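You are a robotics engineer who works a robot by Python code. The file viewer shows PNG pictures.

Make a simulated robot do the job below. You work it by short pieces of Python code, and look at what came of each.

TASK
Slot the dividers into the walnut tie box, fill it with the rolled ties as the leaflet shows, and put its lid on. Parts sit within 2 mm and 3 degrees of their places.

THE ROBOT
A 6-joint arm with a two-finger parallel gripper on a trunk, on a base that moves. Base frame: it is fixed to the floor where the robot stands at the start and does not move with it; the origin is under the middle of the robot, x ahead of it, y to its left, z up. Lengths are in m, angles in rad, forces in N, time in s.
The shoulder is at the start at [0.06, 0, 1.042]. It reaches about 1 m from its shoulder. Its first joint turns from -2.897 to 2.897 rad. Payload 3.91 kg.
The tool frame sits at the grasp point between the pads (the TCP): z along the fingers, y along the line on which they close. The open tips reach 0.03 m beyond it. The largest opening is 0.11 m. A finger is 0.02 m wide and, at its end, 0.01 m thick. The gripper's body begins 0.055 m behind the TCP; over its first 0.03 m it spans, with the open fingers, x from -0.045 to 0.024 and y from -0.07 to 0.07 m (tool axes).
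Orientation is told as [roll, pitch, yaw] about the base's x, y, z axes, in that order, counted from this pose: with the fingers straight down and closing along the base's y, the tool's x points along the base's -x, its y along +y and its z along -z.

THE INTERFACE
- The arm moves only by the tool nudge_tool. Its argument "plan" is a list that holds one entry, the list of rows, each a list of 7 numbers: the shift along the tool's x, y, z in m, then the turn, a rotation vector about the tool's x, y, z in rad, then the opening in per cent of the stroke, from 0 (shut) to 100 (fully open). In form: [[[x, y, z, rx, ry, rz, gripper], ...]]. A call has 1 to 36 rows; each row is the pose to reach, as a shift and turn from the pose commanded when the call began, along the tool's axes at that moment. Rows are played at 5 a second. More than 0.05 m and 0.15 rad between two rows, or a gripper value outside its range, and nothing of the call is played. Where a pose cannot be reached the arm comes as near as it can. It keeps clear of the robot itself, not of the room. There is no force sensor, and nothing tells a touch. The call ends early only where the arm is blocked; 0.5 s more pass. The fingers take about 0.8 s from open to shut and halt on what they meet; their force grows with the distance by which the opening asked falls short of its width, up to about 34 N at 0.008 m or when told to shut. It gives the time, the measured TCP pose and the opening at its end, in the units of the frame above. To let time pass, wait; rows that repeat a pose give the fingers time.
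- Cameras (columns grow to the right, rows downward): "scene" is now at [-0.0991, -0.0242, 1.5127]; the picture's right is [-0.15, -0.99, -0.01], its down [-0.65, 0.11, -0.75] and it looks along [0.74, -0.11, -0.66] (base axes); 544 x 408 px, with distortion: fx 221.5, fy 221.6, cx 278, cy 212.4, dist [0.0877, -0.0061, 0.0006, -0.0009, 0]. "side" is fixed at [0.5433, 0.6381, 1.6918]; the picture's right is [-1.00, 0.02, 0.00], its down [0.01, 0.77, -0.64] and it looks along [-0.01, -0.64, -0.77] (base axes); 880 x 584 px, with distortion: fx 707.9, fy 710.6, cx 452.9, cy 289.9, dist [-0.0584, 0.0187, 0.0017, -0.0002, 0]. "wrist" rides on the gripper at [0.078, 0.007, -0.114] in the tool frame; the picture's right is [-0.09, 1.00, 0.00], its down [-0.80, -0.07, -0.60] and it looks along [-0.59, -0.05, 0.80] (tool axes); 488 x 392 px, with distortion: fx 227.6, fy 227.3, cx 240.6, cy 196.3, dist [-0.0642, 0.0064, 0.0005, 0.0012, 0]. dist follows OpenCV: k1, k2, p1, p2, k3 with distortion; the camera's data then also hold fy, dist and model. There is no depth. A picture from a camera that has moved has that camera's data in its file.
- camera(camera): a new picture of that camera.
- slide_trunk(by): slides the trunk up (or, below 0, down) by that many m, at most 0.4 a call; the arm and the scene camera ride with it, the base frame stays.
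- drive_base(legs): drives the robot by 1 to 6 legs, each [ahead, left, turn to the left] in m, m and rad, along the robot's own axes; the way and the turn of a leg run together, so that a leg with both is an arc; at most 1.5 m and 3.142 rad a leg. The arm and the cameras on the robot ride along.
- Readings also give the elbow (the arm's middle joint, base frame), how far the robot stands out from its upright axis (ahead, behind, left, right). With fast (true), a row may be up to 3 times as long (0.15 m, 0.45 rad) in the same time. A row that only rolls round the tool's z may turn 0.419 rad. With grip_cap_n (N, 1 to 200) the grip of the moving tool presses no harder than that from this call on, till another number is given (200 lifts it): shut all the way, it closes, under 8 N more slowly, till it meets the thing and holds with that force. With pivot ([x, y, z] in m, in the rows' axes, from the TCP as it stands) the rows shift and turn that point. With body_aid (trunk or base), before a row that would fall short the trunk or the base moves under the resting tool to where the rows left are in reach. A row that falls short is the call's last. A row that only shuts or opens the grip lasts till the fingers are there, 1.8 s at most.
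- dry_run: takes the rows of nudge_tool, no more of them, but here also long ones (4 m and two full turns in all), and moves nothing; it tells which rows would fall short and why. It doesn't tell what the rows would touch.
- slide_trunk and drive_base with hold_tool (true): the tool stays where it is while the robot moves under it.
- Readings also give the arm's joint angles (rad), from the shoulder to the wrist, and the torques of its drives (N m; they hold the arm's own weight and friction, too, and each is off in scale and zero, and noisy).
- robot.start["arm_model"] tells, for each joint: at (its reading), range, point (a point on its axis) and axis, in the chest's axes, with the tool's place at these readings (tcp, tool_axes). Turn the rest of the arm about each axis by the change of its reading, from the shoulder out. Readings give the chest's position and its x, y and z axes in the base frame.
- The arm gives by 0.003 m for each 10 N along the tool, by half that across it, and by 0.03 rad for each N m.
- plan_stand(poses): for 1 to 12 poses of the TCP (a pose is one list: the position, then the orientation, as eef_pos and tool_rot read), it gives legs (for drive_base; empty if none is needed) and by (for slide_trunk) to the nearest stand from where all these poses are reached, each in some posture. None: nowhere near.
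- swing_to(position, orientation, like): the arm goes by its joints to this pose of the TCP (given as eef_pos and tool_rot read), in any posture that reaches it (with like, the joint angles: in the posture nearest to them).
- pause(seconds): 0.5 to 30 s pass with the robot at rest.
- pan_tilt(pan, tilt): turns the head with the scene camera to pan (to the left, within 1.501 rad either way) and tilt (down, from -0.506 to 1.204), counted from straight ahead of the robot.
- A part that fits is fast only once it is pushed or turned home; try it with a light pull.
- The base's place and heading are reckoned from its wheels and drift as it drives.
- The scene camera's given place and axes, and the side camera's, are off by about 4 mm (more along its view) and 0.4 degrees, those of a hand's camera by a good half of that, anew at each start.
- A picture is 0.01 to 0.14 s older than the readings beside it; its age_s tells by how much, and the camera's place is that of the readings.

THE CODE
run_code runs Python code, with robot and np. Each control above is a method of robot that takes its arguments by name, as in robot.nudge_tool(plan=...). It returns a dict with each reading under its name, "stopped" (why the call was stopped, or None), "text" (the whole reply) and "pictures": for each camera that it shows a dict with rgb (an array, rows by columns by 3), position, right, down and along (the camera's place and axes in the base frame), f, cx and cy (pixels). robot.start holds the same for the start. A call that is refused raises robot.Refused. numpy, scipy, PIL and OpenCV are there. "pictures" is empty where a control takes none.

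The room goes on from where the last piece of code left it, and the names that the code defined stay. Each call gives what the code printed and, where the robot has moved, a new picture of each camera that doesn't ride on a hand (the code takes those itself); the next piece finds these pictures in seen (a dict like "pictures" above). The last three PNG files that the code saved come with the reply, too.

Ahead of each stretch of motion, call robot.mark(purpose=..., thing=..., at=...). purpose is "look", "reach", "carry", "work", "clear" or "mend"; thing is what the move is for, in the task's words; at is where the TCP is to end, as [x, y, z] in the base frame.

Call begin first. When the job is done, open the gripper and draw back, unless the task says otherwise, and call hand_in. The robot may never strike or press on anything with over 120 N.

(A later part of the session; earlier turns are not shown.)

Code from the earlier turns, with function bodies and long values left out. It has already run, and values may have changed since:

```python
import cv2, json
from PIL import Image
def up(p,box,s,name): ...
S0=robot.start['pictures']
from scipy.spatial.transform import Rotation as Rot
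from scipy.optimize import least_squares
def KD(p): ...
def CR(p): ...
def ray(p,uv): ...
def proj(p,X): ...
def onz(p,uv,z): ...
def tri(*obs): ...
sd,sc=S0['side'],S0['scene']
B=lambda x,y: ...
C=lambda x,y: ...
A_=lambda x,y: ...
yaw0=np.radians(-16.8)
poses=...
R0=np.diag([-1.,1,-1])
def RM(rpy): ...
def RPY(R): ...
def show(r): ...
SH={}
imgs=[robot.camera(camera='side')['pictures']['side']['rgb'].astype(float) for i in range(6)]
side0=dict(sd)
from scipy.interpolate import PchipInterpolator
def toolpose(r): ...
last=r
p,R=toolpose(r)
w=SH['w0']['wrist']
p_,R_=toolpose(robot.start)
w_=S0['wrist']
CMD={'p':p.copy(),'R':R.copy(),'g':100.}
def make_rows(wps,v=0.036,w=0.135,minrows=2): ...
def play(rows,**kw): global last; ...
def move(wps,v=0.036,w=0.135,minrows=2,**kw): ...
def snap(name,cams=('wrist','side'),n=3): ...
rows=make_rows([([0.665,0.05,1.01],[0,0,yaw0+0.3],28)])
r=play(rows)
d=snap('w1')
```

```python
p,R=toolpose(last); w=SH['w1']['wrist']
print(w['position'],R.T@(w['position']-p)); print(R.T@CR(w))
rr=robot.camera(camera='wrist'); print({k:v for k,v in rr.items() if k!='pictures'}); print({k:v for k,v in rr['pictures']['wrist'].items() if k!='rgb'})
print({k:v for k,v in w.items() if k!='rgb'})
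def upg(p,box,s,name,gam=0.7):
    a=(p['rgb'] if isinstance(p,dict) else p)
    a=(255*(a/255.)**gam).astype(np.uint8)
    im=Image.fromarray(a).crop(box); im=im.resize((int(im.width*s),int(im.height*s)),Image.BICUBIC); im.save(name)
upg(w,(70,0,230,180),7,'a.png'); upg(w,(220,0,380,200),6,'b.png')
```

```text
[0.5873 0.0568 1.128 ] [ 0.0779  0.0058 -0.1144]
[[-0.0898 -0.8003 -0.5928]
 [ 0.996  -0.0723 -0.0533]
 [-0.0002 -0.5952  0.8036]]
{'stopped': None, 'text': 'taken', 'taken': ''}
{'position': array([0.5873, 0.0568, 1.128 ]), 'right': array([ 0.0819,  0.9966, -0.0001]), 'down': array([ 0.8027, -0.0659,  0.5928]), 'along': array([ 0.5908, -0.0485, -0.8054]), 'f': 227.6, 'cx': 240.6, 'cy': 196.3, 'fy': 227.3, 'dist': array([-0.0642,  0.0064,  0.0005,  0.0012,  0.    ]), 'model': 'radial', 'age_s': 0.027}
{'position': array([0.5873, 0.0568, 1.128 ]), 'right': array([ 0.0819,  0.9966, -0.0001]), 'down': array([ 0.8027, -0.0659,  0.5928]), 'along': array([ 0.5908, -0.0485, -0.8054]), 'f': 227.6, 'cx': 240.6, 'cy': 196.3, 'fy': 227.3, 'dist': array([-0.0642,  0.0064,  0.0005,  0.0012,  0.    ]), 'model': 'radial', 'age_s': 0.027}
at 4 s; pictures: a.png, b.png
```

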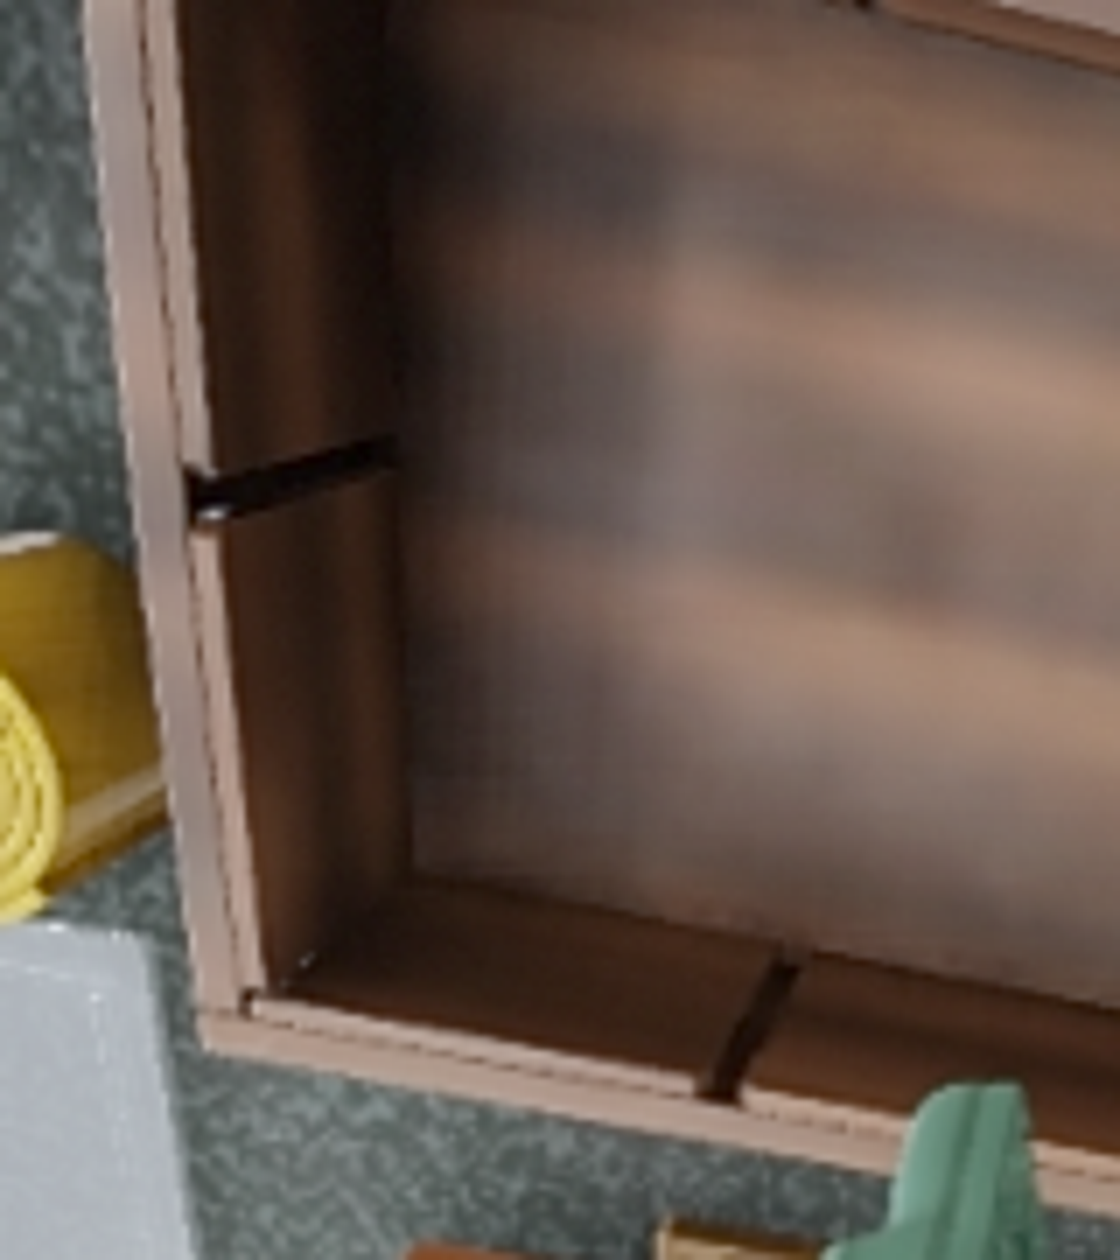

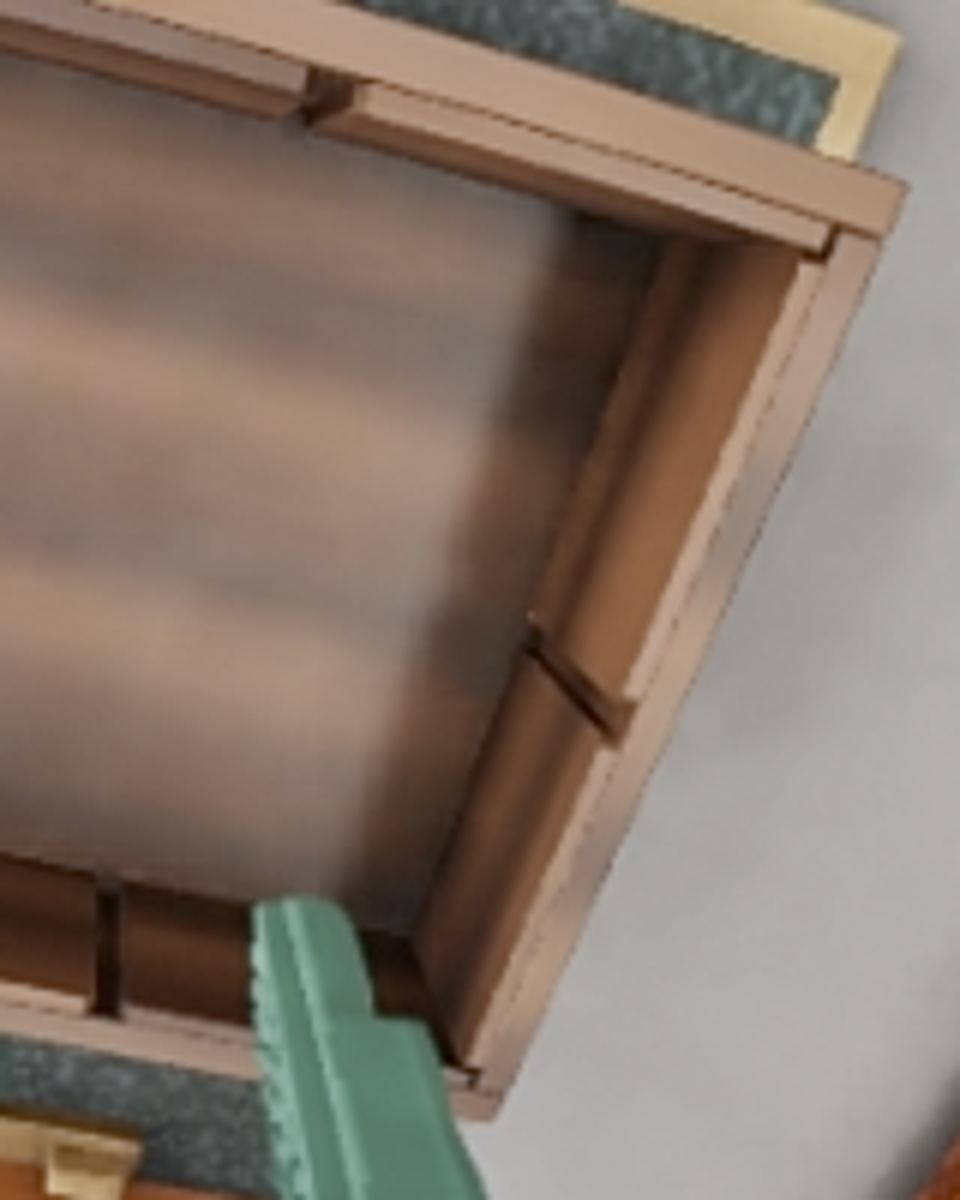

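```python
r=move([([0.795,-0.022,0.985],[0,0,yaw0+np.pi/2],28)])
d=snap('w2'); up(d['wrist'],(0,0,488,250),3,'a.png')
p,R=toolpose(last); w=d['wrist']
print(w['position'],R.T@(w['position']-p)); print(R.T@CR(w))
for k in ('w1','w2'):
    c=SH[k]['cmd']; w=SH[k]['wrist']; print(k,c['R'].T@(w['position']-c['p'])); print(c['R'].T@CR(w))
```

```text
rows 11 stopped None pos [0.7954, -0.0229, 0.9849] rot [-0.003, 0.001, 1.279] grip 0.0312 err mm [ 0.4 -0.9 -0.1] rot err [-0.0018 -0.0026  0.0014] tq [-0.56, -20.55, -0.98, -7.26, -0.81, -0.06, -0.04]
[ 0.7656 -0.0941  1.0986] [ 0.0769  0.0077 -0.1136]
[[-0.0874 -0.8007 -0.5926]
 [ 0.9962 -0.0697 -0.0526]
 [ 0.0008 -0.595   0.8037]]
w1 [ 0.0777  0.0073 -0.118 ]
[[-0.0886 -0.8022 -0.5904]
 [ 0.9961 -0.0713 -0.0526]
 [ 0.     -0.5928  0.8054]]
w2 [ 0.0775  0.0073 -0.1136]
[[-0.0859 -0.8014 -0.5919]
 [ 0.9963 -0.0668 -0.0542]
 [ 0.0039 -0.5944  0.8042]]
at 7 s; pictures: scene, side, a.png
```

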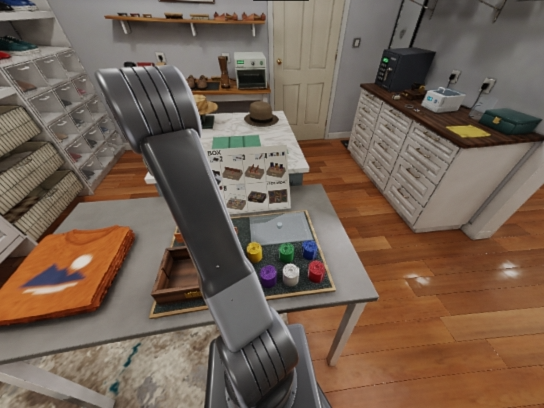

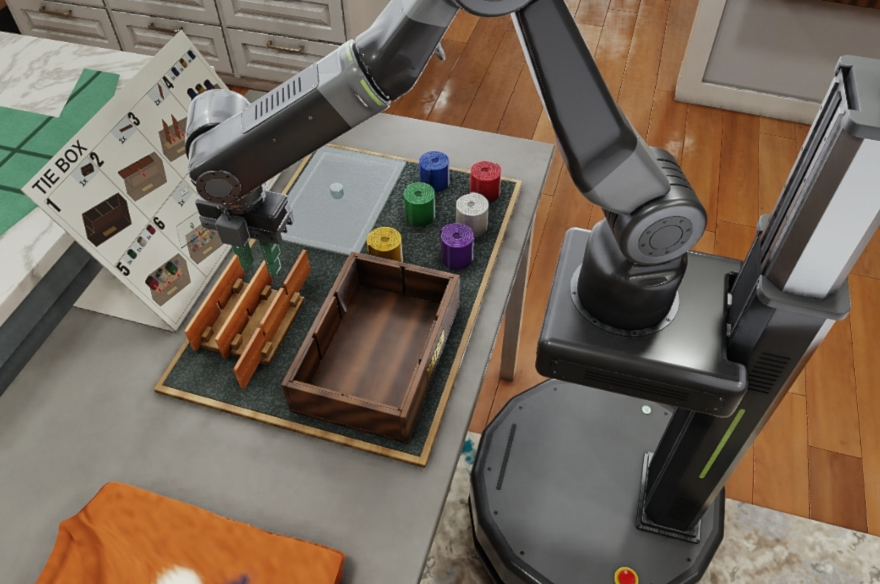

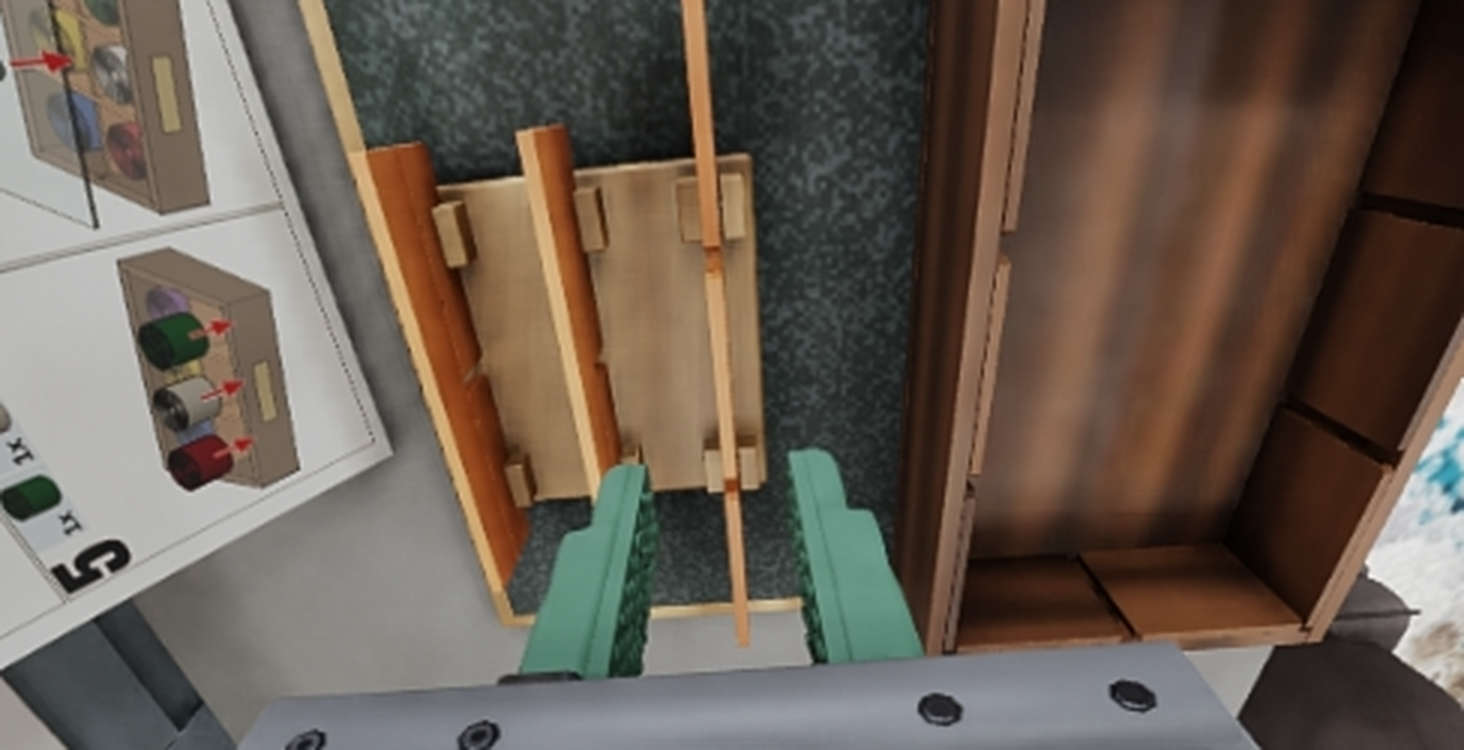

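```python
def ortho(p,c,yaw,z,hx,hy,res=0.00025,interp=cv2.INTER_CUBIC,gam=1.0):
    # picture up = frame +x, picture left = frame +y
    nx,ny=int(round(2*hx/res)),int(round(2*hy/res))
    a=hx-(np.arange(nx)+.5)*res; b=hy-(np.arange(ny)+.5)*res
    A,Bq=np.meshgrid(a,b,indexing='ij')
    X=np.stack([c[0]+A*np.cos(yaw)-Bq*np.sin(yaw),c[1]+A*np.sin(yaw)+Bq*np.cos(yaw),np.full_like(A,z)],-1)
    uv=fproj(p,X.reshape(-1,3)).reshape(nx,ny,2).astype(np.float32)
    im=cv2.remap(p['rgb'],uv[...,0],uv[...,1],interp,borderMode=cv2.BORDER_CONSTANT)
    if gam!=1: im=(255*(im/255.)**gam).astype(np.uint8)
    return im
def fproj(p,X):
    c=(np.asarray(X,float).reshape(-1,3)-p['position'])@CR(p); zc=np.maximum(c[:,2],1e-3)
    x=c[:,0]/zc;y=c[:,1]/zc;k1,k2,p1,p2,k3=p['dist'];r2=x*x+y*y
    bad=r2>4; r2=np.minimum(r2,4)
    f=1+k1*r2+k2*r2*r2+k3*r2**3
    u=p['f']*(x*f+2*p1*x*y+p2*(r2+2*x*x))+p['cx']; v=p['fy']*(y*f+p1*(r2+2*y*y)+2*p2*x*y)+p['cy']
    u[bad]=-1000
    return np.c_[u,v]
bc=[0.6423,0.0247]
ims=[ortho(q,bc,yaw0,0.878,0.1,0.14,0.0004,gam=.7) for q in (side0,SH['w0']['wrist'],SH['w1']['wrist'],SH['w2']['wrist'])]
for im in ims:
    for k in (-0.087,0,0.087): cv2.line(im,(0,int((0.1-k)/0.0004)),(12,int((0.1-k)/0.0004)),(0,255,255),1)
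    for k in (-0.1275,0,0.1275): cv2.line(im,(int((0.14-k)/0.0004),0),(int((0.14-k)/0.0004),12),(0,255,255),1)
Image.fromarray(np.vstack([np.hstack(ims[:2]),np.hstack(ims[2:])])).save('a.png')
ims=[ortho(q,[0.68,-0.07],yaw0,0.807,0.24,0.33,0.001,gam=.7) for q in (side0,SH['w0']['wrist'],SH['w1']['wrist'],SH['w2']['wrist'])]
Image.fromarray(np.vstack([np.hstack(ims[:2]),np.hstack(ims[2:])])).save('b.png')
```

```text
at 7 s; pictures: a.png, b.png
```

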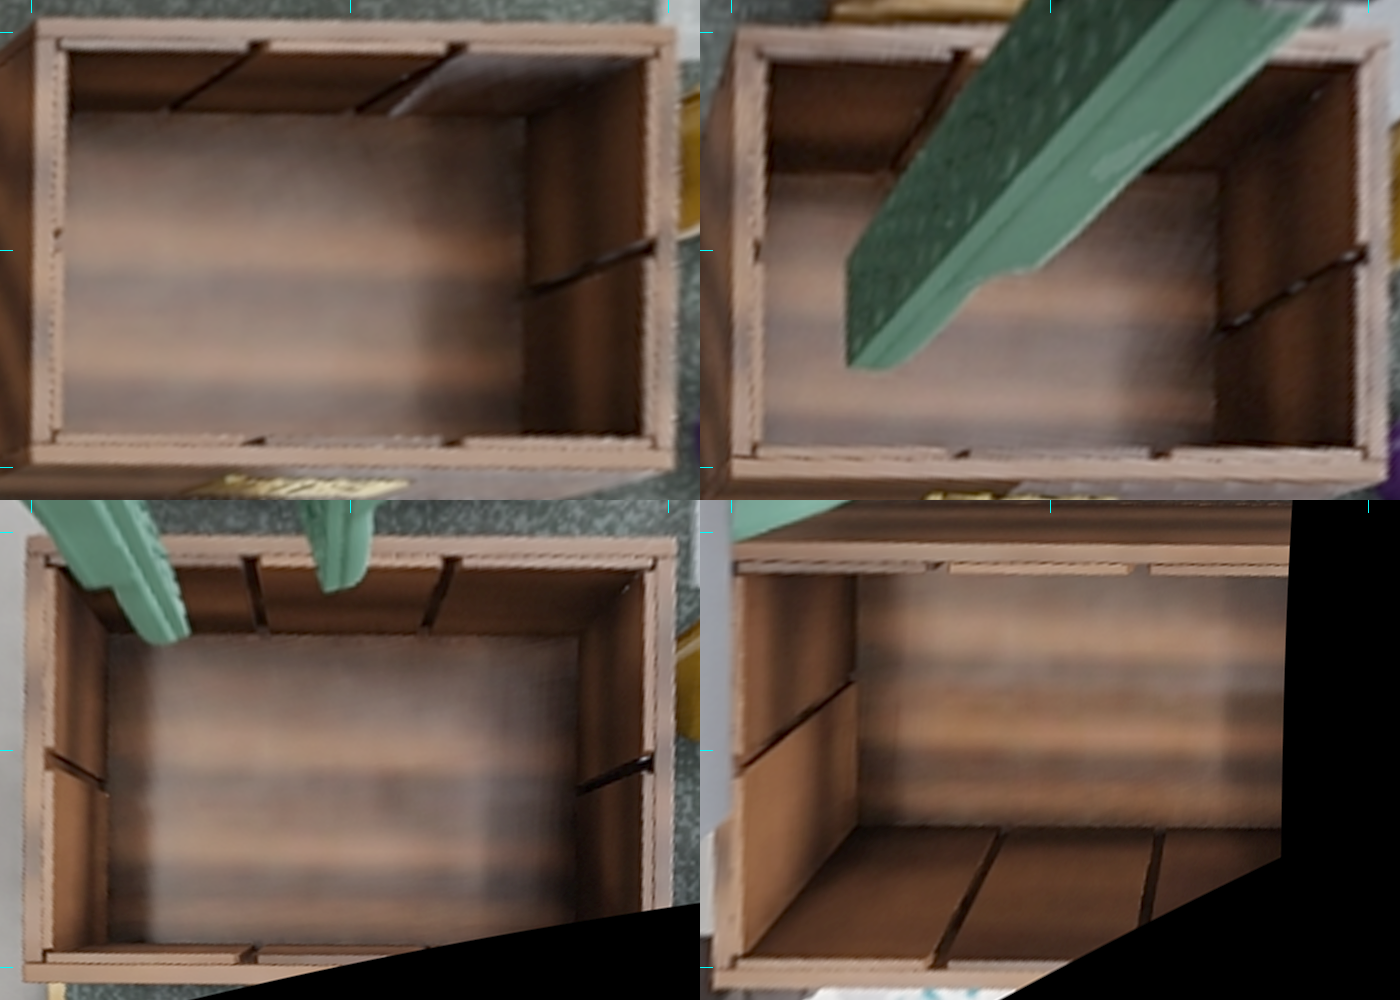

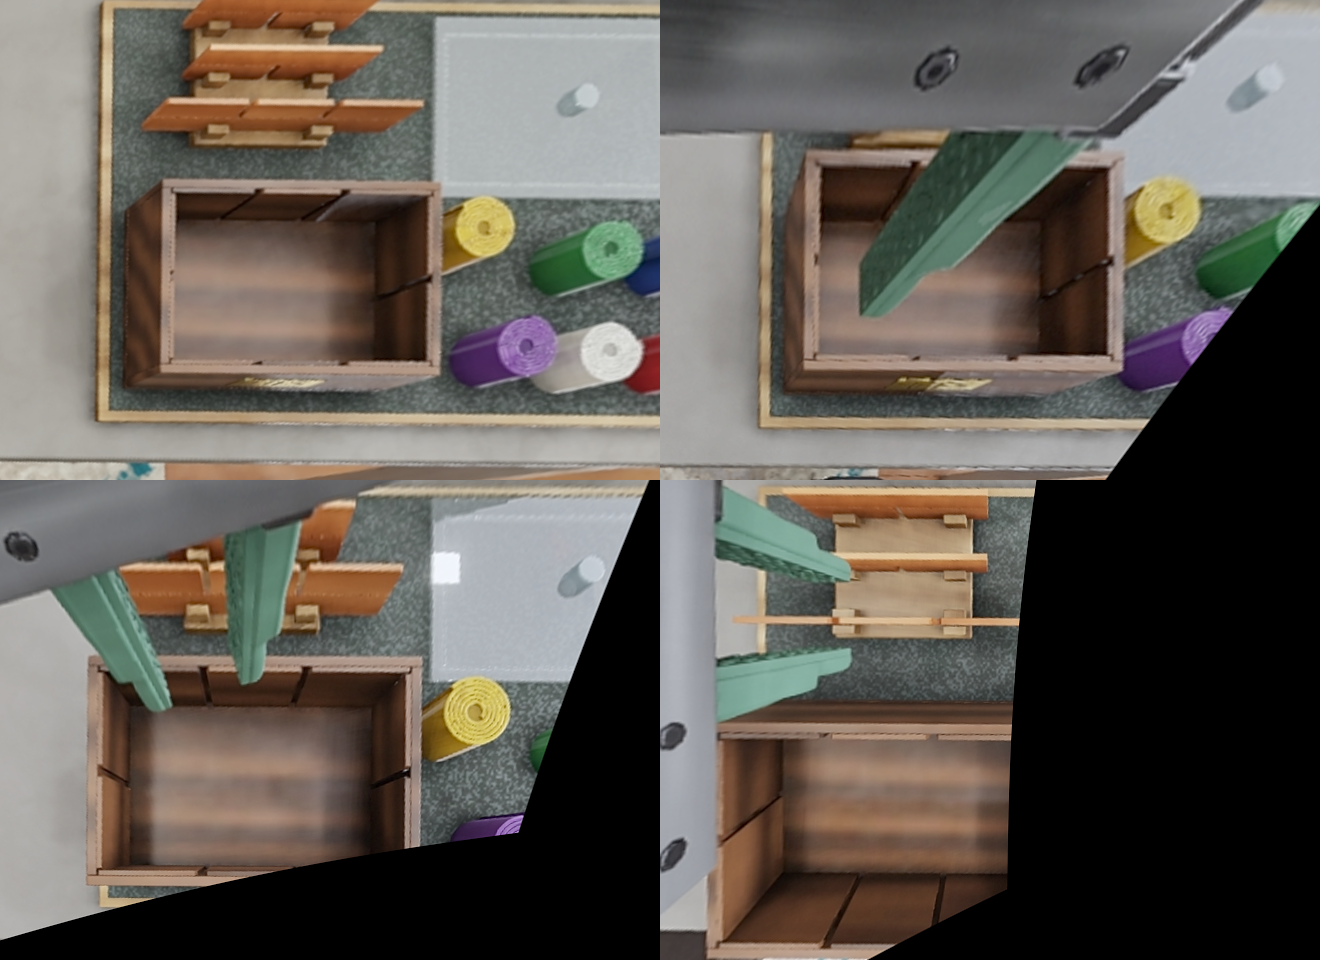

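```python
from scipy.ndimage import map_coordinates, gaussian_filter
PR={} # name: [value, prior mean, sigma]
def addp(n,v,s): PR[n]=[v,v,s]
def val(): return {k:v[0] for k,v in PR.items()}
for i in range(3):
    addp(f'wt{i}',0,0.0025); addp(f'wr{i}',0,0.0045); addp(f'st{i}',0,0.008); addp(f'sr{i}',0,0.012)
for n,v,s in [('bx',0.639,.02),('by',0.026,.02),('byaw',yaw0-0.005,.05),('zt',0.878,.02),('hw',0.0875,.005),('hl',0.128,.005),('tw',0.008,.002),('tl',0.004,.002),('zf',0.814,.01),('gy',0.04,.003),('gw',0.005,.002),
              ('mx',0.68,.03),('my',-0.14,.03),('myaw',yaw0,.05),('zm',0.807,.02),('mhw',0.208,.02),('mhl',0.305,.02),('mb',0.01,.005),
              ('Lx',0.797,.02),('Ly',-0.022,.02),('Lyaw',yaw0,.05),('zd',0.868,.02),('Lh',0.119,.005),('dt',0.004,.001),('dh',0.052,.01),('nw',0.008,.003),
              ('Ax',0.846,.02),('Ay',-0.038,.02),('Ayaw',yaw0,.05),('Sh',0.079,.005),('Bx',0.892,.02),('By',-0.052,.02),('Byaw',yaw0,.05)]: addp(n,v,s)
VIEWS={}
def addview(name,p,kind,objs,mask=None):
    VIEWS[name]=dict(p=p,kind=kind,objs=objs,mask=mask)
    if kind=='w':
        for i in range(3): addp(f'{name}t{i}',0,0.0003); addp(f'{name}r{i}',0,0.0008)
def corr(p,t,r):
    R=CR(p); q=dict(p); q['position']=p['position']+R@np.array(t); R=R@Rot.from_rotvec(r).as_matrix()
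    q['right'],q['down'],q['along']=R[:,0],R[:,1],R[:,2]; return q
def wcam(p,P=None):
    P=P or val(); return corr(p,[P[f'wt{i}'] for i in range(3)],[P[f'wr{i}'] for i in range(3)])
def scam(p,P=None):
    P=P or val(); return corr(p,[P[f'st{i}'] for i in range(3)],[P[f'sr{i}'] for i in range(3)])
def cam(name,P=None):
    P=P or val(); V=VIEWS[name]
    if V['kind']=='s': return scam(V['p'],P)
    return corr(V['p'],[P[f'wt{i}']+P[f'{name}t{i}'] for i in range(3)],[P[f'wr{i}']+P[f'{name}r{i}'] for i in range(3)])
def fr(x,y,yaw):
    c,s=np.cos(yaw),np.sin(yaw)
    return lambda a,b,z:np.array([x+a*c-b*s,y+a*s+b*c,z])
addview('s0',side0,'s',None)
for k in ('w0','w1','w2'): addview(k,SH[k]['wrist'],'w',None)
def o2px(name,u,v,c=bc,z=0.878,hx=.1,hy=.14,res=.0004):
    return fproj(VIEWS[name]['p'],fr(c[0],c[1],yaw0)(hx-(v+.5)*res,hy-(u+.5)*res,z))[0]
def keypts(P):
    f=fr(P['bx'],P['by'],P['byaw']);hw,hl,z,t,gy=P['hw'],P['hl'],P['zt'],P['tw'],P['gy']
    K=dict(BL=f(hw,hl,z),BR=f(hw,-hl,z),FR=f(-hw,-hl,z),FL=f(-hw,hl,z),gBL=f(hw-t,gy,z),gBR=f(hw-t,-gy,z),gFL=f(t-hw,gy,z),gFR=f(t-hw,-gy,z),gL=f(0,hl-t,z),gR=f(0,t-hl,z))
    f=fr(P['mx'],P['my'],P['myaw']);hw,hl,z=P['mhw'],P['mhl'],P['zm']
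    K.update(mBL=f(hw,hl,z),mBR=f(hw,-hl,z),mFR=f(-hw,-hl,z),mFL=f(-hw,hl,z))
    for n,h in (('L','Lh'),('A','Sh'),('B','Sh')):
        f=fr(P[n+'x'],P[n+'y'],P[n+'yaw']); K[n+'l']=f(0,P[h],P['zd']); K[n+'r']=f(0,-P[h],P['zd'])
    return K
obs=[]
for n,dd in {'s0':dict(BL=(37,20),BR=(674,27),FR=(672,468),FL=(32,465),gBL=(258,41),gBR=(458,43),gR=(655,245),gFL=(258,445),gFR=(455,447)),
 'w0':dict(BL=(39,28),FR=(683,480),FL=(33,478),gBL=(263,48),gR=(667,252),gFL=(262,458),gFR=(461,459)),
 'w1':dict(BL=(28,37),BR=(675,39),FL=(23,480),gBL=(250,57),gBR=(452,58),gR=(653,262),gL=(46,259),gFL=(250,464)),
 'w2':dict(FL=(14,488),gBL=(237,62),gBR=(442,63),gFL=(237,468))}.items():
    for k,uv in dd.items(): obs.append((n,k,o2px(n,*uv)))
Z=lambda x,y,s,x0=0,y0=0:np.array([x0+(x+.5)/s-.5,y0+(y+.5)/s-.5])
obs+=[('s0','mFR',np.array(B(1145,182))),('s0','mBR',np.array(B(530,66))),('s0','mBL',np.array(B(45,806))),('s0','mFL',np.array(B(856,1032))),('w0','mFL',Z(503,240,2.5)),('w1','mFL',Z(1112,15,3)),('w2','mBL',Z(503,626,3)),
 ('s0','Ll',Z(422,908,7,175,240)),('s0','Lr',Z(907,70,7,175,240)),('s0','Al',Z(291,697,7,175,240)),('s0','Ar',Z(630,143,7,175,240)),('s0','Bl',Z(76,640,7,175,240)),('s0','Br',Z(432,98,7,175,240)),
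 ('w2','Ll',Z(743,645,3)),('w2','Ar',Z(526,130,3)),('w2','Br',Z(358,151,3)),('w2','Bl',Z(498,597,3)),('w1','Lr',Z(351,592,3)),('w1','Ar',Z(435,682,3))]
def solve(resf,free,loss='soft_l1',cov=False):
    free=list(free); s=np.array([PR[k][2] for k in free]); m=np.array([PR[k][1] for k in free]); base=val()
    def F(x):
        P=dict(base); P.update(zip(free,m+x*s)); r=resf(P)
        if loss: r=np.sign(r)*np.sqrt(2*1.5**2*np.log1p(r*r/(2*1.5**2)))
        return np.r_[r,x]
    x0=(np.array([PR[k][0] for k in free])-m)/s
    o=least_squares(F,x0,method='lm',max_nfev=12*(len(free)+1))
    for k,v in zip(free,m+o.x*s): PR[k][0]=v
    return dict(zip(free,np.sqrt(np.diag(np.linalg.inv(o.jac.T@o.jac)))*s))
def res_pts(P):
    K=keypts(P); cs={n:cam(n,P) for n in set(o[0] for o in obs)}
    return np.concatenate([(fproj(cs[n],K[k])[0]-uv)/0.5 for n,k,uv in obs])
sg=solve(res_pts,PR.keys())
for (n,k,uv),e in zip(obs,res_pts(val()).reshape(-1,2)*.5): print(n,k,np.round(e,1),end='; ')
print(); print({k:(round(v[0],4),round(sg[k],4)) for k,v in PR.items()})
```

```text
s0 BL [0.3 0. ]; s0 BR [-0.4 -0.6]; s0 FR [-0.1 -0.3]; s0 FL [-0.  -0.7]; s0 gBL [0.2 0.2]; s0 gBR [-0.2  0.3]; s0 gR [ 0.2 -0. ]; s0 gFL [-0.1  0.8]; s0 gFR [-0.2  0.2]; w0 BL [ 0.2 -0.1]; w0 FR [-0.1 -0. ]; w0 FL [-0.3  0.4]; w0 gBL [ 0.3 -0.2]; w0 gR [-0.2 -0.6]; w0 gFL [ 1.1 -0.1]; w0 gFR [ 0.3 -0. ]; w1 BL [0.  0.5]; w1 BR [-0.2  0.2]; w1 FL [-0.4 -1.3]; w1 gBL [-0.   0.2]; w1 gBR [0.1 0.3]; w1 gR [-0.3 -0.3]; w1 gL [ 0. -0.]; w1 gFL [1.1 0.4]; w2 FL [-0.1 -0. ]; w2 gBL [ 0.2 -0.8]; w2 gBR [0.1 0.2]; w2 gFL [ 0.2 -0.2]; s0 mFR [0.3 0.4]; s0 mBR [-0.1 -0.4]; s0 mBL [-0.1  0.2]; s0 mFL [ 0.1 -0. ]; w0 mFL [-1.1 -0.1]; w1 mFL [0.  0.4]; w2 mBL [0.1 0.1]; s0 Ll [-0.1 -0.7]; s0 Lr [-0.1  0. ]; s0 Al [-0.   0.1]; s0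 Ar [0.3 0. ]; s0 Bl [-0.1  0.3]; s0 Br [ 0.3 -0. ]; w2 Ll [0.2 1.9]; w2 Ar [-0.3  0.1]; w2 Br [-0.1  0.2]; w2 Bl [ 0.  -0.5]; w1 Lr [-0.1 -0.1]; w1 Ar [-0.1 -0.5]; 
{'wt0': (np.float64(0.0014), np.float64(0.0009)), 'wr0': (np.float64(0.0039), np.float64(0.0024)), 'st0': (np.float64(0.0013), np.float64(0.0034)), 'sr0': (np.float64(0.0019), np.float64(0.0029)), 'wt1': (np.float64(0.0004), np.float64(0.0017)), 'wr1': (np.float64(0.0031), np.float64(0.0019)), 'st1': (np.float64(0.0049), np.float64(0.0033)), 'sr1': (np.float64(0.0046), np.float64(0.0032)), 'wt2': (np.float64(0.0003), np.float64(0.002)), 'wr2': (np.float64(0.0021), np.float64(0.0026)), 'st2': (np.float64(-0.0017), np.float64(0.0037)), 'sr2': (np.float64(-0.0009), np.float64(0.0028)), 'bx': (np.float64(0.637), np.float64(0.0009)), 'by': (np.float64(0.0288), np.float64(0.0008)), 'byaw': (np.float64(-0.2997), np.float64(0.0031)), 'zt': (np.float64(0.882), np.float64(0.0026)), 'hw': (np.float64(0.0879), np.float64(0.0004)), 'hl': (np.float64(0.1273), np.float64(0.0006)), 'tw': (np.float64(0.0078), np.float64(0.0002)), 'tl': (np.float64(0.004), np.float64(0.002)), 'zf': (np.float64(0.814), np.float64(0.01)), 'gy': (np.float64(0.0396), np.float64(0.0003)), 'gw': (np.float64(0.005), np.float64(0.002)), 'mx': (np.float64(0.6768), np.float64(0.0012)), 'my': (np.float64(-0.1401), np.float64(0.0016)), 'myaw': (np.float64(-0.3032), np.float64(0.0032)), 'zm': (np.float64(0.8091), np.float64(0.0029)), 'mhw': (np.float64(0.2083), np.float64(0.0009)), 'mhl': (np.float64(0.2983), np.float64(0.0016)), 'mb': (np.float64(0.01), np.float64(0.005)), 'Lx': (np.float64(0.7938), np.float64(0.0008)), 'Ly': (np.float64(-0.0185), np.float64(0.001)), 'Lyaw': (np.float64(-0.3044), np.float64(0.0049)), 'zd': (np.float64(0.8746), np.float64(0.0028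)), 'Lh': (np.float64(0.1171), np.float64(0.0007)), 'dt': (np.float64(0.004), np.float64(0.001)), 'dh': (np.float64(0.052), np.float64(0.01)), 'nw': (np.float64(0.008), np.float64(0.003)), 'Ax': (np.float64(0.8412), np.float64(0.0008)), 'Ay': (np.float64(-0.0332), np.float64(0.001)), 'Ayaw': (np.float64(-0.3002), np.float64(0.0065)), 'Sh': (np.float64(0.0795), np.float64(0.0005)), 'Bx': (np.float64(0.8886), np.float64(0.0009)), 'By': (np.float64(-0.048), np.float64(0.001)), 'Byaw': (np.float64(-0.3044), np.float64(0.0052)), 'w0t0': (np.float64(0.0), np.float64(0.0003)), 'w0r0': (np.float64(0.0004), np.float64(0.0008)), 'w0t1': (np.float64(-0.0001), np.float64(0.0003)), 'w0r1': (np.float64(0.0001), np.float64(0.0007)), 'w0t2': (np.float64(0.0001), np.float64(0.0003)), 'w0r2': (np.float64(0.0002), np.float64(0.0008)), 'w1t0': (np.float64(-0.0), np.float64(0.0003)), 'w1r0': (np.float64(-0.0003), np.float64(0.0008)), 'w1t1': (np.float64(0.0001), np.float64(0.0003)), 'w1r1': (np.float64(-0.0003), np.float64(0.0008)), 'w1t2': (np.float64(-0.0), np.float64(0.0003)), 'w1r2': (np.float64(0.0002), np.float64(0.0007)), 'w2t0': (np.float64(0.0), np.float64(0.0003)), 'w2r0': (np.float64(0.0), np.float64(0.0008)), 'w2t1': (np.float64(-0.0), np.float64(0.0003)), 'w2r1': (np.float64(0.0003), np.float64(0.0008)), 'w2t2': (np.float64(-0.0), np.float64(0.0003)), 'w2r2': (np.float64(-0.0003), np.float64(0.0008))}
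at 7 s; pictures: none, as the robot has not moved
```

```python
# nominal (as reported) mount of the hand camera in the tool frame
Ms=[(S0['wrist'],robot.start)]+[(SH[k]['wrist'],SH[k]['r']) for k in ('w1','w2')]
MR=Rot.from_matrix([toolpose(r)[1].T@CR(w) for w,r in Ms]).mean().as_matrix()
MT=np.array([0.0777,0.0068,-0.1142])
print(MR)
def tool_from_cam(w):
    R=CR(w)@MR.T; return w['position']-R@MT,R
def drawl(p,box,s,segs,name=None,gam=0.8,pts=()):
    a=(255*(p['rgb']/255.)**gam).astype(np.uint8)
    im=np.array(Image.fromarray(a).crop(box).resize((int((box[2]-box[0])*s),int((box[3]-box[1])*s)),Image.BICUBIC))
    T=lambda uv:np.round(((uv-np.array(box[:2])+.5)*s-.5)*16).astype(np.int32)
    for sgm in segs:
        a,b=sgm[:2]; col=sgm[2] if len(sgm)>2 else (0,255,255)
        uv=fproj(p,np.linspace(a,b,14)); uv=uv[uv[:,0]>-900]
        if len(uv)>1: cv2.polylines(im,[T(uv)],False,col,1,cv2.LINE_AA,4)
    for uv in pts: cv2.circle(im,tuple(T(np.array(uv))),16,(255,255,0),-1,cv2.LINE_AA,4)
    if name: Image.fromarray(im).save(name)
    return im
def fingersegs(w,o):
    p,R=tool_from_cam(w); sg=[]
    for s in (1,-1):
        q=lambda x,y,z:p+R@np.array([x,s*y,z])
        for x in (.01,-.01): sg.append((q(x,o/2,.03),q(x,o/2,-.03)))
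        sg+=[(q(.01,o/2,.03),q(-.01,o/2,.03)),(q(.01,o/2,.03),q(.01,o/2+.01,.03)),(q(.01,o/2+.01,.03),q(.01,o/2+.01,.01))]
    return sg
w=SH['w0']['wrist']; a=drawl(wcam(w),(85,135,405,240),4.5,fingersegs(w,.11),gam=.7)
w=SH['w2']['wrist']; b=drawl(wcam(w),(160,135,320,240),9,fingersegs(w,.031),gam=.7)
Image.fromarray(np.vstack([a,b])).save('a.png')
```

```text
[[-0.0881 -0.8006 -0.5927]
 [ 0.9961 -0.0708 -0.0525]
 [ 0.0001 -0.595   0.8037]]
at 7 s; pictures: a.png
```

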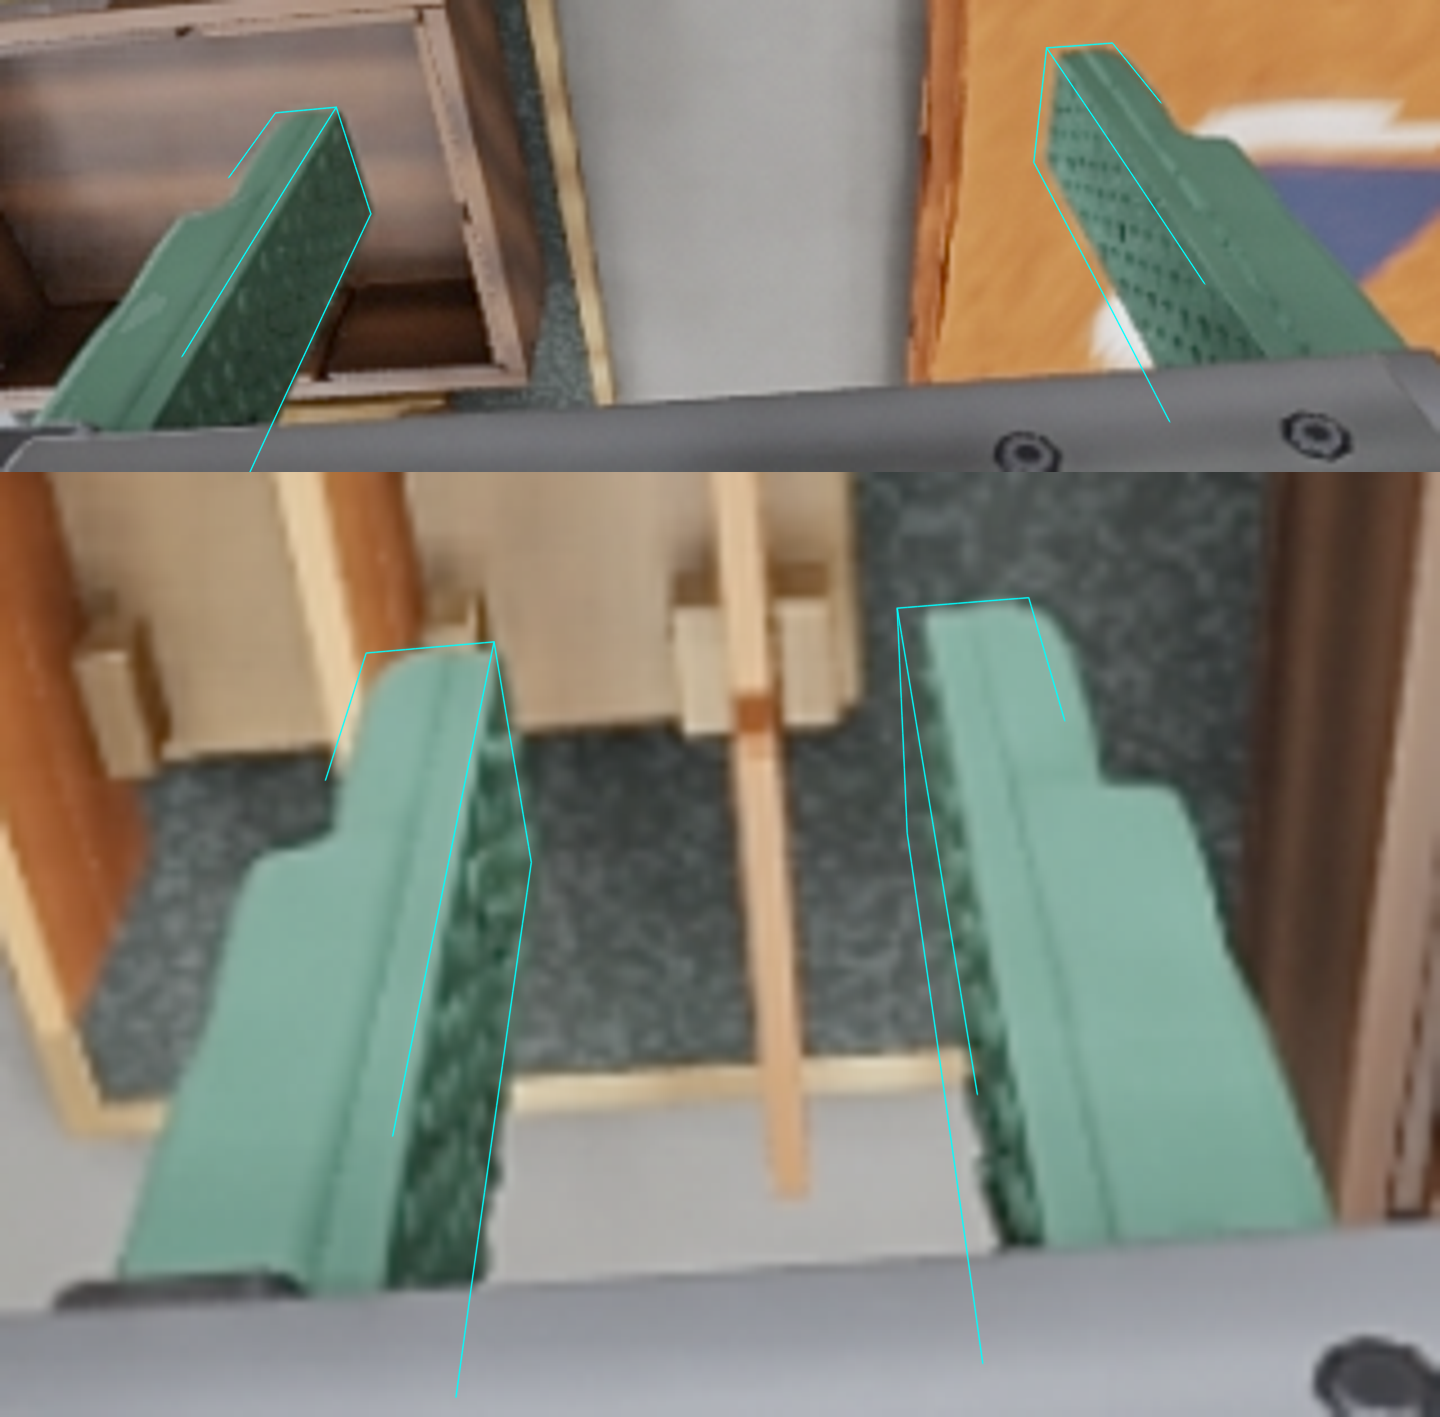

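```python
addp('fe',0.0005,0.001); addp('fx',0.01,0.0005); addp('fz',0.0295,0.0005); addp('zmat',0.806,0.01)
for k in ('w0','w1','w2'):
    for i in range(3): PR[f'{k}t{i}'][2]=0.0005; PR[f'{k}r{i}'][2]=0.001
def obox(x,y,yaw,a0,a1,b0,b1,z0,z1): return (np.array([x,y,0.]),Rot.from_euler('z',yaw).as_matrix(),np.array([a0,b0,z0]),np.array([a1,b1,z1]))
def box_geo(P,pre='b'):
    x,y,yaw=P[pre+'x'],P[pre+'y'],P[pre+'yaw']; f=fr(x,y,yaw); hw,hl,z=P['hw'],P['hl'],P['zt']; t=P['tw']+P['tl']; E={}; iw,il=hw-t,hl-t
    for s,n,m in ((1,'B','L'),(-1,'F','R')):
        E['o'+n]=(f(s*hw,-hl+.004,z),f(s*hw,hl-.004,z)); E['o'+m]=(f(-hw+.004,s*hl,z),f(hw-.004,s*hl,z))
        for j,(a,b) in enumerate(((-il+.004,-P['gy']-.007),(-P['gy']+.007,P['gy']-.007),(P['gy']+.007,il-.004))): E[f'i{n}{j}']=(f(s*iw,a,z),f(s*iw,b,z))
        for j,(a,b) in enumerate(((-iw+.004,-.007),(.007,iw-.004))): E[f'i{m}{j}']=(f(a,s*il,z),f(b,s*il,z))
        E['f'+n]=(f(s*iw,-il+.005,P['zf']),f(s*iw,il-.005,P['zf'])); E['f'+m]=(f(-iw+.005,s*il,P['zf']),f(iw-.005,s*il,P['zf']))
    O=[obox(x,y,yaw,iw,hw,-hl,hl,.8,z),obox(x,y,yaw,-hw,-iw,-hl,hl,.8,z),obox(x,y,yaw,-hw,hw,il,hl,.8,z),obox(x,y,yaw,-hw,hw,-hl,-il,.8,z)]
    return E,O
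def mat_geo(P):
    f=fr(P['mx'],P['my'],P['myaw']);E={}
    for tag,dd in (('mo',0),('mi',P['mb'])):
        hw,hl,z=P['mhw']-dd,P['mhl']-dd,P['zm']
        for s,n,m in ((1,'B','L'),(-1,'F','R')):
            E[tag+n]=(f(s*hw,-hl+.004,z),f(s*hw,hl-.004,z)); E[tag+m]=(f(-hw+.004,s*hl,z),f(hw-.004,s*hl,z))
    return E,[]
def div_geo(P,n,z='zd'):
    h=P['Lh' if n[0]=='L' else 'Sh']; f=fr(P[n+'x'],P[n+'y'],P[n+'yaw']); z=P[z]; t=P['dt']/2;E={}
    sp=((-h+.003,-P['gy']-.007),(-P['gy']+.007,P['gy']-.007),(P['gy']+.007,h-.003)) if n[0]=='L' else ((-h+.003,h-.003),)
    for s in (1,-1):
        for j,(a,b) in enumerate(sp): E[f'{n}t{s}{j}']=(f(s*t,a,z),f(s*t,b,z))
        E[f'{n}e{s}']=(f(-t*.5,s*h,z),f(t*.5,s*h,z))
    return E,[obox(P[n+'x'],P[n+'y'],P[n+'yaw'],-t,t,-h,h,z-P['dh'],z)]
def fing_geo(P,w,o):
    p,R=tool_from_cam(w);E={}
    for s in (1,-1):
        q=lambda x,y,z:p+R@np.array([x,s*y,z])
        E[f'Fn{s}']=(q(P['fx'],o/2+P['fe'],.026),q(P['fx'],o/2+P['fe'],-.03)); E[f'Ft{s}']=(q(P['fx'],o/2+.002,P['fz']),q(P['fx'],o/2+.006,P['fz']))
    return E,[]
def geo(P,name):
    V=VIEWS[name];E={};O=[]
    for g in V['objs']:
        e,o=g(P); E.update(e);O+=o
    return E,O
def hidden(c,X,O):
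    D=c-X; D/=np.linalg.norm(D,axis=1)[:,None]; H=np.zeros(len(X),bool)
    for o,R,lo,hi in O:
        x=(X+D*0.0012-o)@R; dd=D@R; dd[np.abs(dd)<1e-9]=1e-9
        t0=(lo-x)/dd;t1=(hi-x)/dd; tn=np.minimum(t0,t1).max(1); tf=np.maximum(t0,t1).min(1)
        H|=(tf>np.maximum(tn,0)+0.0003)
    return H
def wmask(rgb):
    a=rgb.astype(int); hsv=cv2.cvtColor(rgb,cv2.COLOR_RGB2HSV)
    g=((hsv[...,0]>62)&(hsv[...,0]<88)&(hsv[...,1]>70)).astype(np.uint8); g[:135]=0
    g=cv2.morphologyEx(g,cv2.MORPH_OPEN,np.ones((3,3)));g=cv2.dilate(g,np.ones((7,7)))
    cv2.fillPoly(g,[np.array([[0,392],[0,345],[50,270],[65,228],[400,209],[425,240],[487,330],[487,392]])],1)
    return g>0
def measure(name,rng=1.5,step=2.5,thr=4,skip=()):
    P=val();V=VIEWS[name];c=cam(name,P);E,O=geo(P,name)
    im=255*(V['p']['rgb']/255.)**1.0; Hh,Ww=im.shape[:2]; out=[]
    for k,(a,b) in E.items():
        if any(k.startswith(s) for s in tuple(skip)+tuple(V.get('skip',()))): continue
        uv=fproj(c,np.linspace(a,b,9)); 
        if (uv[:,0]<-900).all(): continue
        ok=uv[:,0]>-900; L=np.linalg.norm(np.diff(uv[ok],axis=0),axis=1).sum()*9/max(ok.sum(),1); n=int(np.clip(L/step,2,70))
        t=(np.arange(n)+.5)/n; X=a+np.outer(t,b-a); u=fproj(c,X); u2=fproj(c,X+(b-a)/np.linalg.norm(b-a)*1e-4)
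        T=u2-u; T/=np.maximum(np.linalg.norm(T,axis=1),1e-9)[:,None]; N=np.c_[-T[:,1],T[:,0]]
        ok=(u[:,0]>4)&(u[:,0]<Ww-5)&(u[:,1]>3)&(u[:,1]<Hh-5)&~hidden(c['position'],X,O) if k[0]!='F' else np.ones(n,bool)
        if V['mask'] is not None and k[0]!='F':
            ui=np.clip(np.round(u).astype(int),0,[Ww-1,Hh-1]); ok&=~V['mask'][ui[:,1],ui[:,0]]
        if k[0]=='F': ok&=u[:,1]<208
        s=np.arange(-rng-.6,rng+.61,.1); al=np.array([-1,-.5,0,.5,1.])*min(1,L/4)
        for i in np.where(ok)[0]:
            pts=u[i]+s[:,None,None]*N[i]+al[None,:,None]*T[i]
            pr=np.stack([cv2.remap(im[...,ch].astype(np.float32),pts[...,0].astype(np.float32),pts[...,1].astype(np.float32),cv2.INTER_CUBIC).mean(1) for ch in range(3)],1)
            g=np.linalg.norm(pr[10:]-pr[:-10],axis=1); ss=s[5:-5]; g=gaussian_filter(g,1.5,mode='nearest')
            j=np.argmax(g)
            if j in (0,len(g)-1) or g[j]<thr*3: continue
            dj=.5*(g[j-1]-g[j+1])/(g[j-1]-2*g[j]+g[j+1]-1e-9)
            out.append((k,t[i],u[i]+(ss[j]+dj*.1)*N[i],N[i],g[j]))
    V['m']=out
    ks=sorted(set(o[0] for o in out)); V['mk']=ks; V['mi']=np.array([ks.index(o[0]) for o in out]);V['mt']=np.array([o[1] for o in out]);V['mu']=np.array([o[2] for o in out]);V['mn']=np.array([o[3] for o in out])
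    cnt=np.bincount(V['mi']); V['mw']=1/np.sqrt(0.3**2+cnt[V['mi']]*0.15**2)
def vres(P,name):
    V=VIEWS[name];E,_=geo(P,name); A=np.array([E[k][0] for k in V['mk']])[V['mi']];Bq=np.array([E[k][1] for k in V['mk']])[V['mi']]
    return ((fproj(cam(name,P),A+(Bq-A)*V['mt'][:,None])-V['mu'])*V['mn']).sum(1)
def eres(names):
    def f(P):
        out=[]
        for n in names:
            r=vres(P,n); r=np.sign(r)*np.sqrt(2*.3**2*np.log1p(r*r/(2*.3**2))); out.append(r*VIEWS[n]['mw'])
        return np.concatenate(out)
    return f
def report(names):
    P=val()
    for n in names:
        V=VIEWS[n]; r=vres(P,n); print(n,'rms %.2f'%np.sqrt(np.mean(r**2)),' '.join(f"{k}:{np.median(r[V['mi']==i]):.2f}({(V['mi']==i).sum()})" for i,k in enumerate(V['mk'])))
def overlay(n,box,s,name=None,gam=.8,pts=True):
    E,_=geo(val(),n); return drawl(cam(n),box,s,list(E.values()),name,gam,pts=VIEWS[n]['mu'] if pts and 'mu' in VIEWS[n] else ())
rack=[lambda P:div_geo(P,'L'),lambda P:div_geo(P,'A'),lambda P:div_geo(P,'B')]
VIEWS['s0']['objs']=[box_geo,mat_geo]+rack
for k,o in (('w0',.11),('w1',.031),('w2',.031)):
    VIEWS[k]['objs']=[box_geo,mat_geo]+rack+[lambda P,k=k,o=o:fing_geo(P,VIEWS[k]['p'],o)]; VIEWS[k]['mask']=wmask(VIEWS[k]['p']['rgb'])
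PR['zf'][0]=0.818
names=['s0','w0','w1','w2']
import time; t0=time.time()
for rng,skip in ((3.0,('f','mi','i','Lt','At','Bt','mo')),(1.5,('f',)),(1.2,('f',))):
    for n in names: measure(n,rng,skip=skip)
    ef=eres(names); sg=solve(lambda P:np.r_[ef(P),np.tanh(res_pts(P)/3)*1.5],PR.keys(),loss=None)
print(time.time()-t0); report(names)
def pp(keys=None): print(' '.join(f"{k}={PR[k][0]:.4f}({sg.get(k,0)*1e3:.1f})" for k in (keys or PR)))
pp()
overlay('w1',(0,0,400,240),3.6,'a.png'); overlay('w2',(80,0,488,240),3.6,'b.png'); overlay('s0',(145,235,470,475),4.4,'c.png')
```

```text
85.61776208877563
s0 rms 0.32 Ae-1:-0.31(2) Ae1:0.06(2) At-10:0.04(35) At10:-0.05(35) Be-1:-0.07(2) Be1:0.09(2) Bt-10:0.01(35) Bt10:-0.02(35) Le-1:0.04(2) Le1:-0.12(2) Lt-10:0.06(14) Lt-11:0.06(15) Lt-12:0.05(17) Lt10:-0.03(14) Lt11:-0.02(15) Lt12:-0.05(17) iB0:0.08(14) iB1:0.10(15) iB2:0.00(16) iF0:-0.07(14) iF1:0.07(13) iF2:0.02(17) iL0:0.01(19) iL1:-0.07(18) iR0:0.10(16) iR1:0.12(16) miB:-0.17(45) miF:-0.03(70) miL:-0.23(70) miR:-0.24(59) moB:0.05(49) moF:0.15(66) moL:0.69(70) moR:0.16(60) oB:-0.16(58) oF:-0.42(59) oL:0.07(49) oR:-0.29(42)
w0 rms 0.25 Fn-1:0.01(22) Fn1:0.12(21) Ft-1:-0.30(2) Ft1:0.01(2) iB0:0.12(5) iB2:0.03(13) iF0:-0.10(14) iF1:0.11(14) iF2:-0.05(16) iL0:0.15(15) iL1:0.03(11) iR0:0.00(15) iR1:0.01(12) miB:-1.01(3) miF:-0.12(44) miL:-0.09(40) miR:-0.45(3) moB:0.79(8) moF:0.18(43) moL:0.05(42) moR:0.10(19) oB:-0.10(8) oF:-0.11(59) oL:0.01(34) oR:-0.16(35)
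w1 rms 0.27 Fn-1:-0.09(21) Fn1:0.17(19) Ft-1:0.70(2) Ft1:-0.52(2) Le-1:-0.06(2) Lt-10:0.07(19) Lt-11:0.07(2) Lt-12:0.06(7) Lt10:-0.05(19) Lt11:-0.43(2) Lt12:0.03(1) iB0:0.02(22) iB1:0.01(13) iB2:0.01(7) iF1:0.15(18) iF2:0.08(28) iL0:-0.03(29) iL1:-0.12(21) iR0:0.12(25) iR1:0.09(24) miB:-0.37(15) miF:-0.17(4) miL:0.20(2) moB:0.06(24) moF:0.32(1) moL:-0.41(3) oB:0.01(47) oF:-0.10(22) oL:0.14(65) oR:-0.13(57)
w2 rms 0.21 Ae-1:0.04(2) At-10:-0.14(41) At10:0.13(44) Be-1:0.05(2) Be1:-0.17(2) Bt-10:-0.05(59) Bt10:0.04(59) Fn-1:0.16(21) Fn1:-0.04(20) Ft-1:-0.05(2) Ft1:0.38(2) Le1:0.12(2) Lt-10:0.13(29) Lt-11:-0.37(25) Lt-12:0.11(18) Lt10:-0.08(31) Lt11:0.08(25) Lt12:-0.08(18) iB0:0.03(29) iB1:-0.08(26) iB2:-0.10(18) iF1:0.22(16) iF2:0.02(20) iL0:0.10(12) miB:-0.43(2) miL:0.36(13) moB:0.26(32) moL:-0.23(13) oB:0.04(58) oF:-0.13(29) oL:-0.02(11)
wt0=-0.0003(0.3) wr0=0.0019(1.2) st0=0.0044(1.5) sr0=-0.0007(1.2) wt1=0.0004(0.6) wr1=0.0056(0.9) st1=0.0006(1.3) sr1=0.0017(1.3) wt2=-0.0013(0.8) wr2=0.0022(1.1) st2=-0.0038(1.4) sr2=-0.0053(1.2) bx=0.6372(0.3) by=0.0285(0.2) byaw=-0.2992(1.3) zt=0.8832(0.8) hw=0.0883(0.1) hl=0.1279(0.2) tw=0.0079(0.3) tl=0.0038(0.3) zf=0.8140(10.0) gy=0.0398(0.4) gw=0.0050(2.0) mx=0.6788(0.4) my=-0.1418(0.6) myaw=-0.2987(1.3) zm=0.8091(0.9) mhw=0.2092(0.4) mhl=0.2999(0.5) mb=0.0088(0.2) Lx=0.7949(0.2) Ly=-0.0202(0.4) Lyaw=-0.3004(1.5) zd=0.8734(0.9) Lh=0.1179(0.3) dt=0.0052(0.1) dh=0.0520(10.0) nw=0.0080(3.0) Ax=0.8429(0.2) Ay=-0.0347(0.4) Ayaw=-0.2987(3.0) Sh=0.0795(0.2) Bx=0.8907(0.3) By=-0.0494(0.5) Byaw=-0.2982(2.7) w0t0=0.0000(0.3) w0r0=0.0005(0.8) w0t1=-0.0002(0.3) w0r1=0.0002(0.8) w0t2=0.0000(0.4) w0r2=0.0006(0.8) w1t0=-0.0001(0.3) w1r0=-0.0007(0.8) w1t1=0.0003(0.3) w1r1=0.0004(0.8) w1t2=0.0000(0.3) w1r2=-0.0001(0.7) w2t0=0.0000(0.3) w2r0=0.0003(0.9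) w2t1=-0.0001(0.3) w2r1=-0.0003(0.8) w2t2=-0.0001(0.4) w2r2=-0.0003(0.8) fe=0.0010(0.1) fx=0.0099(0.4) fz=0.0296(0.5) zmat=0.8060(10.0)
at 7 s; pictures: a.png, b.png, c.png
```

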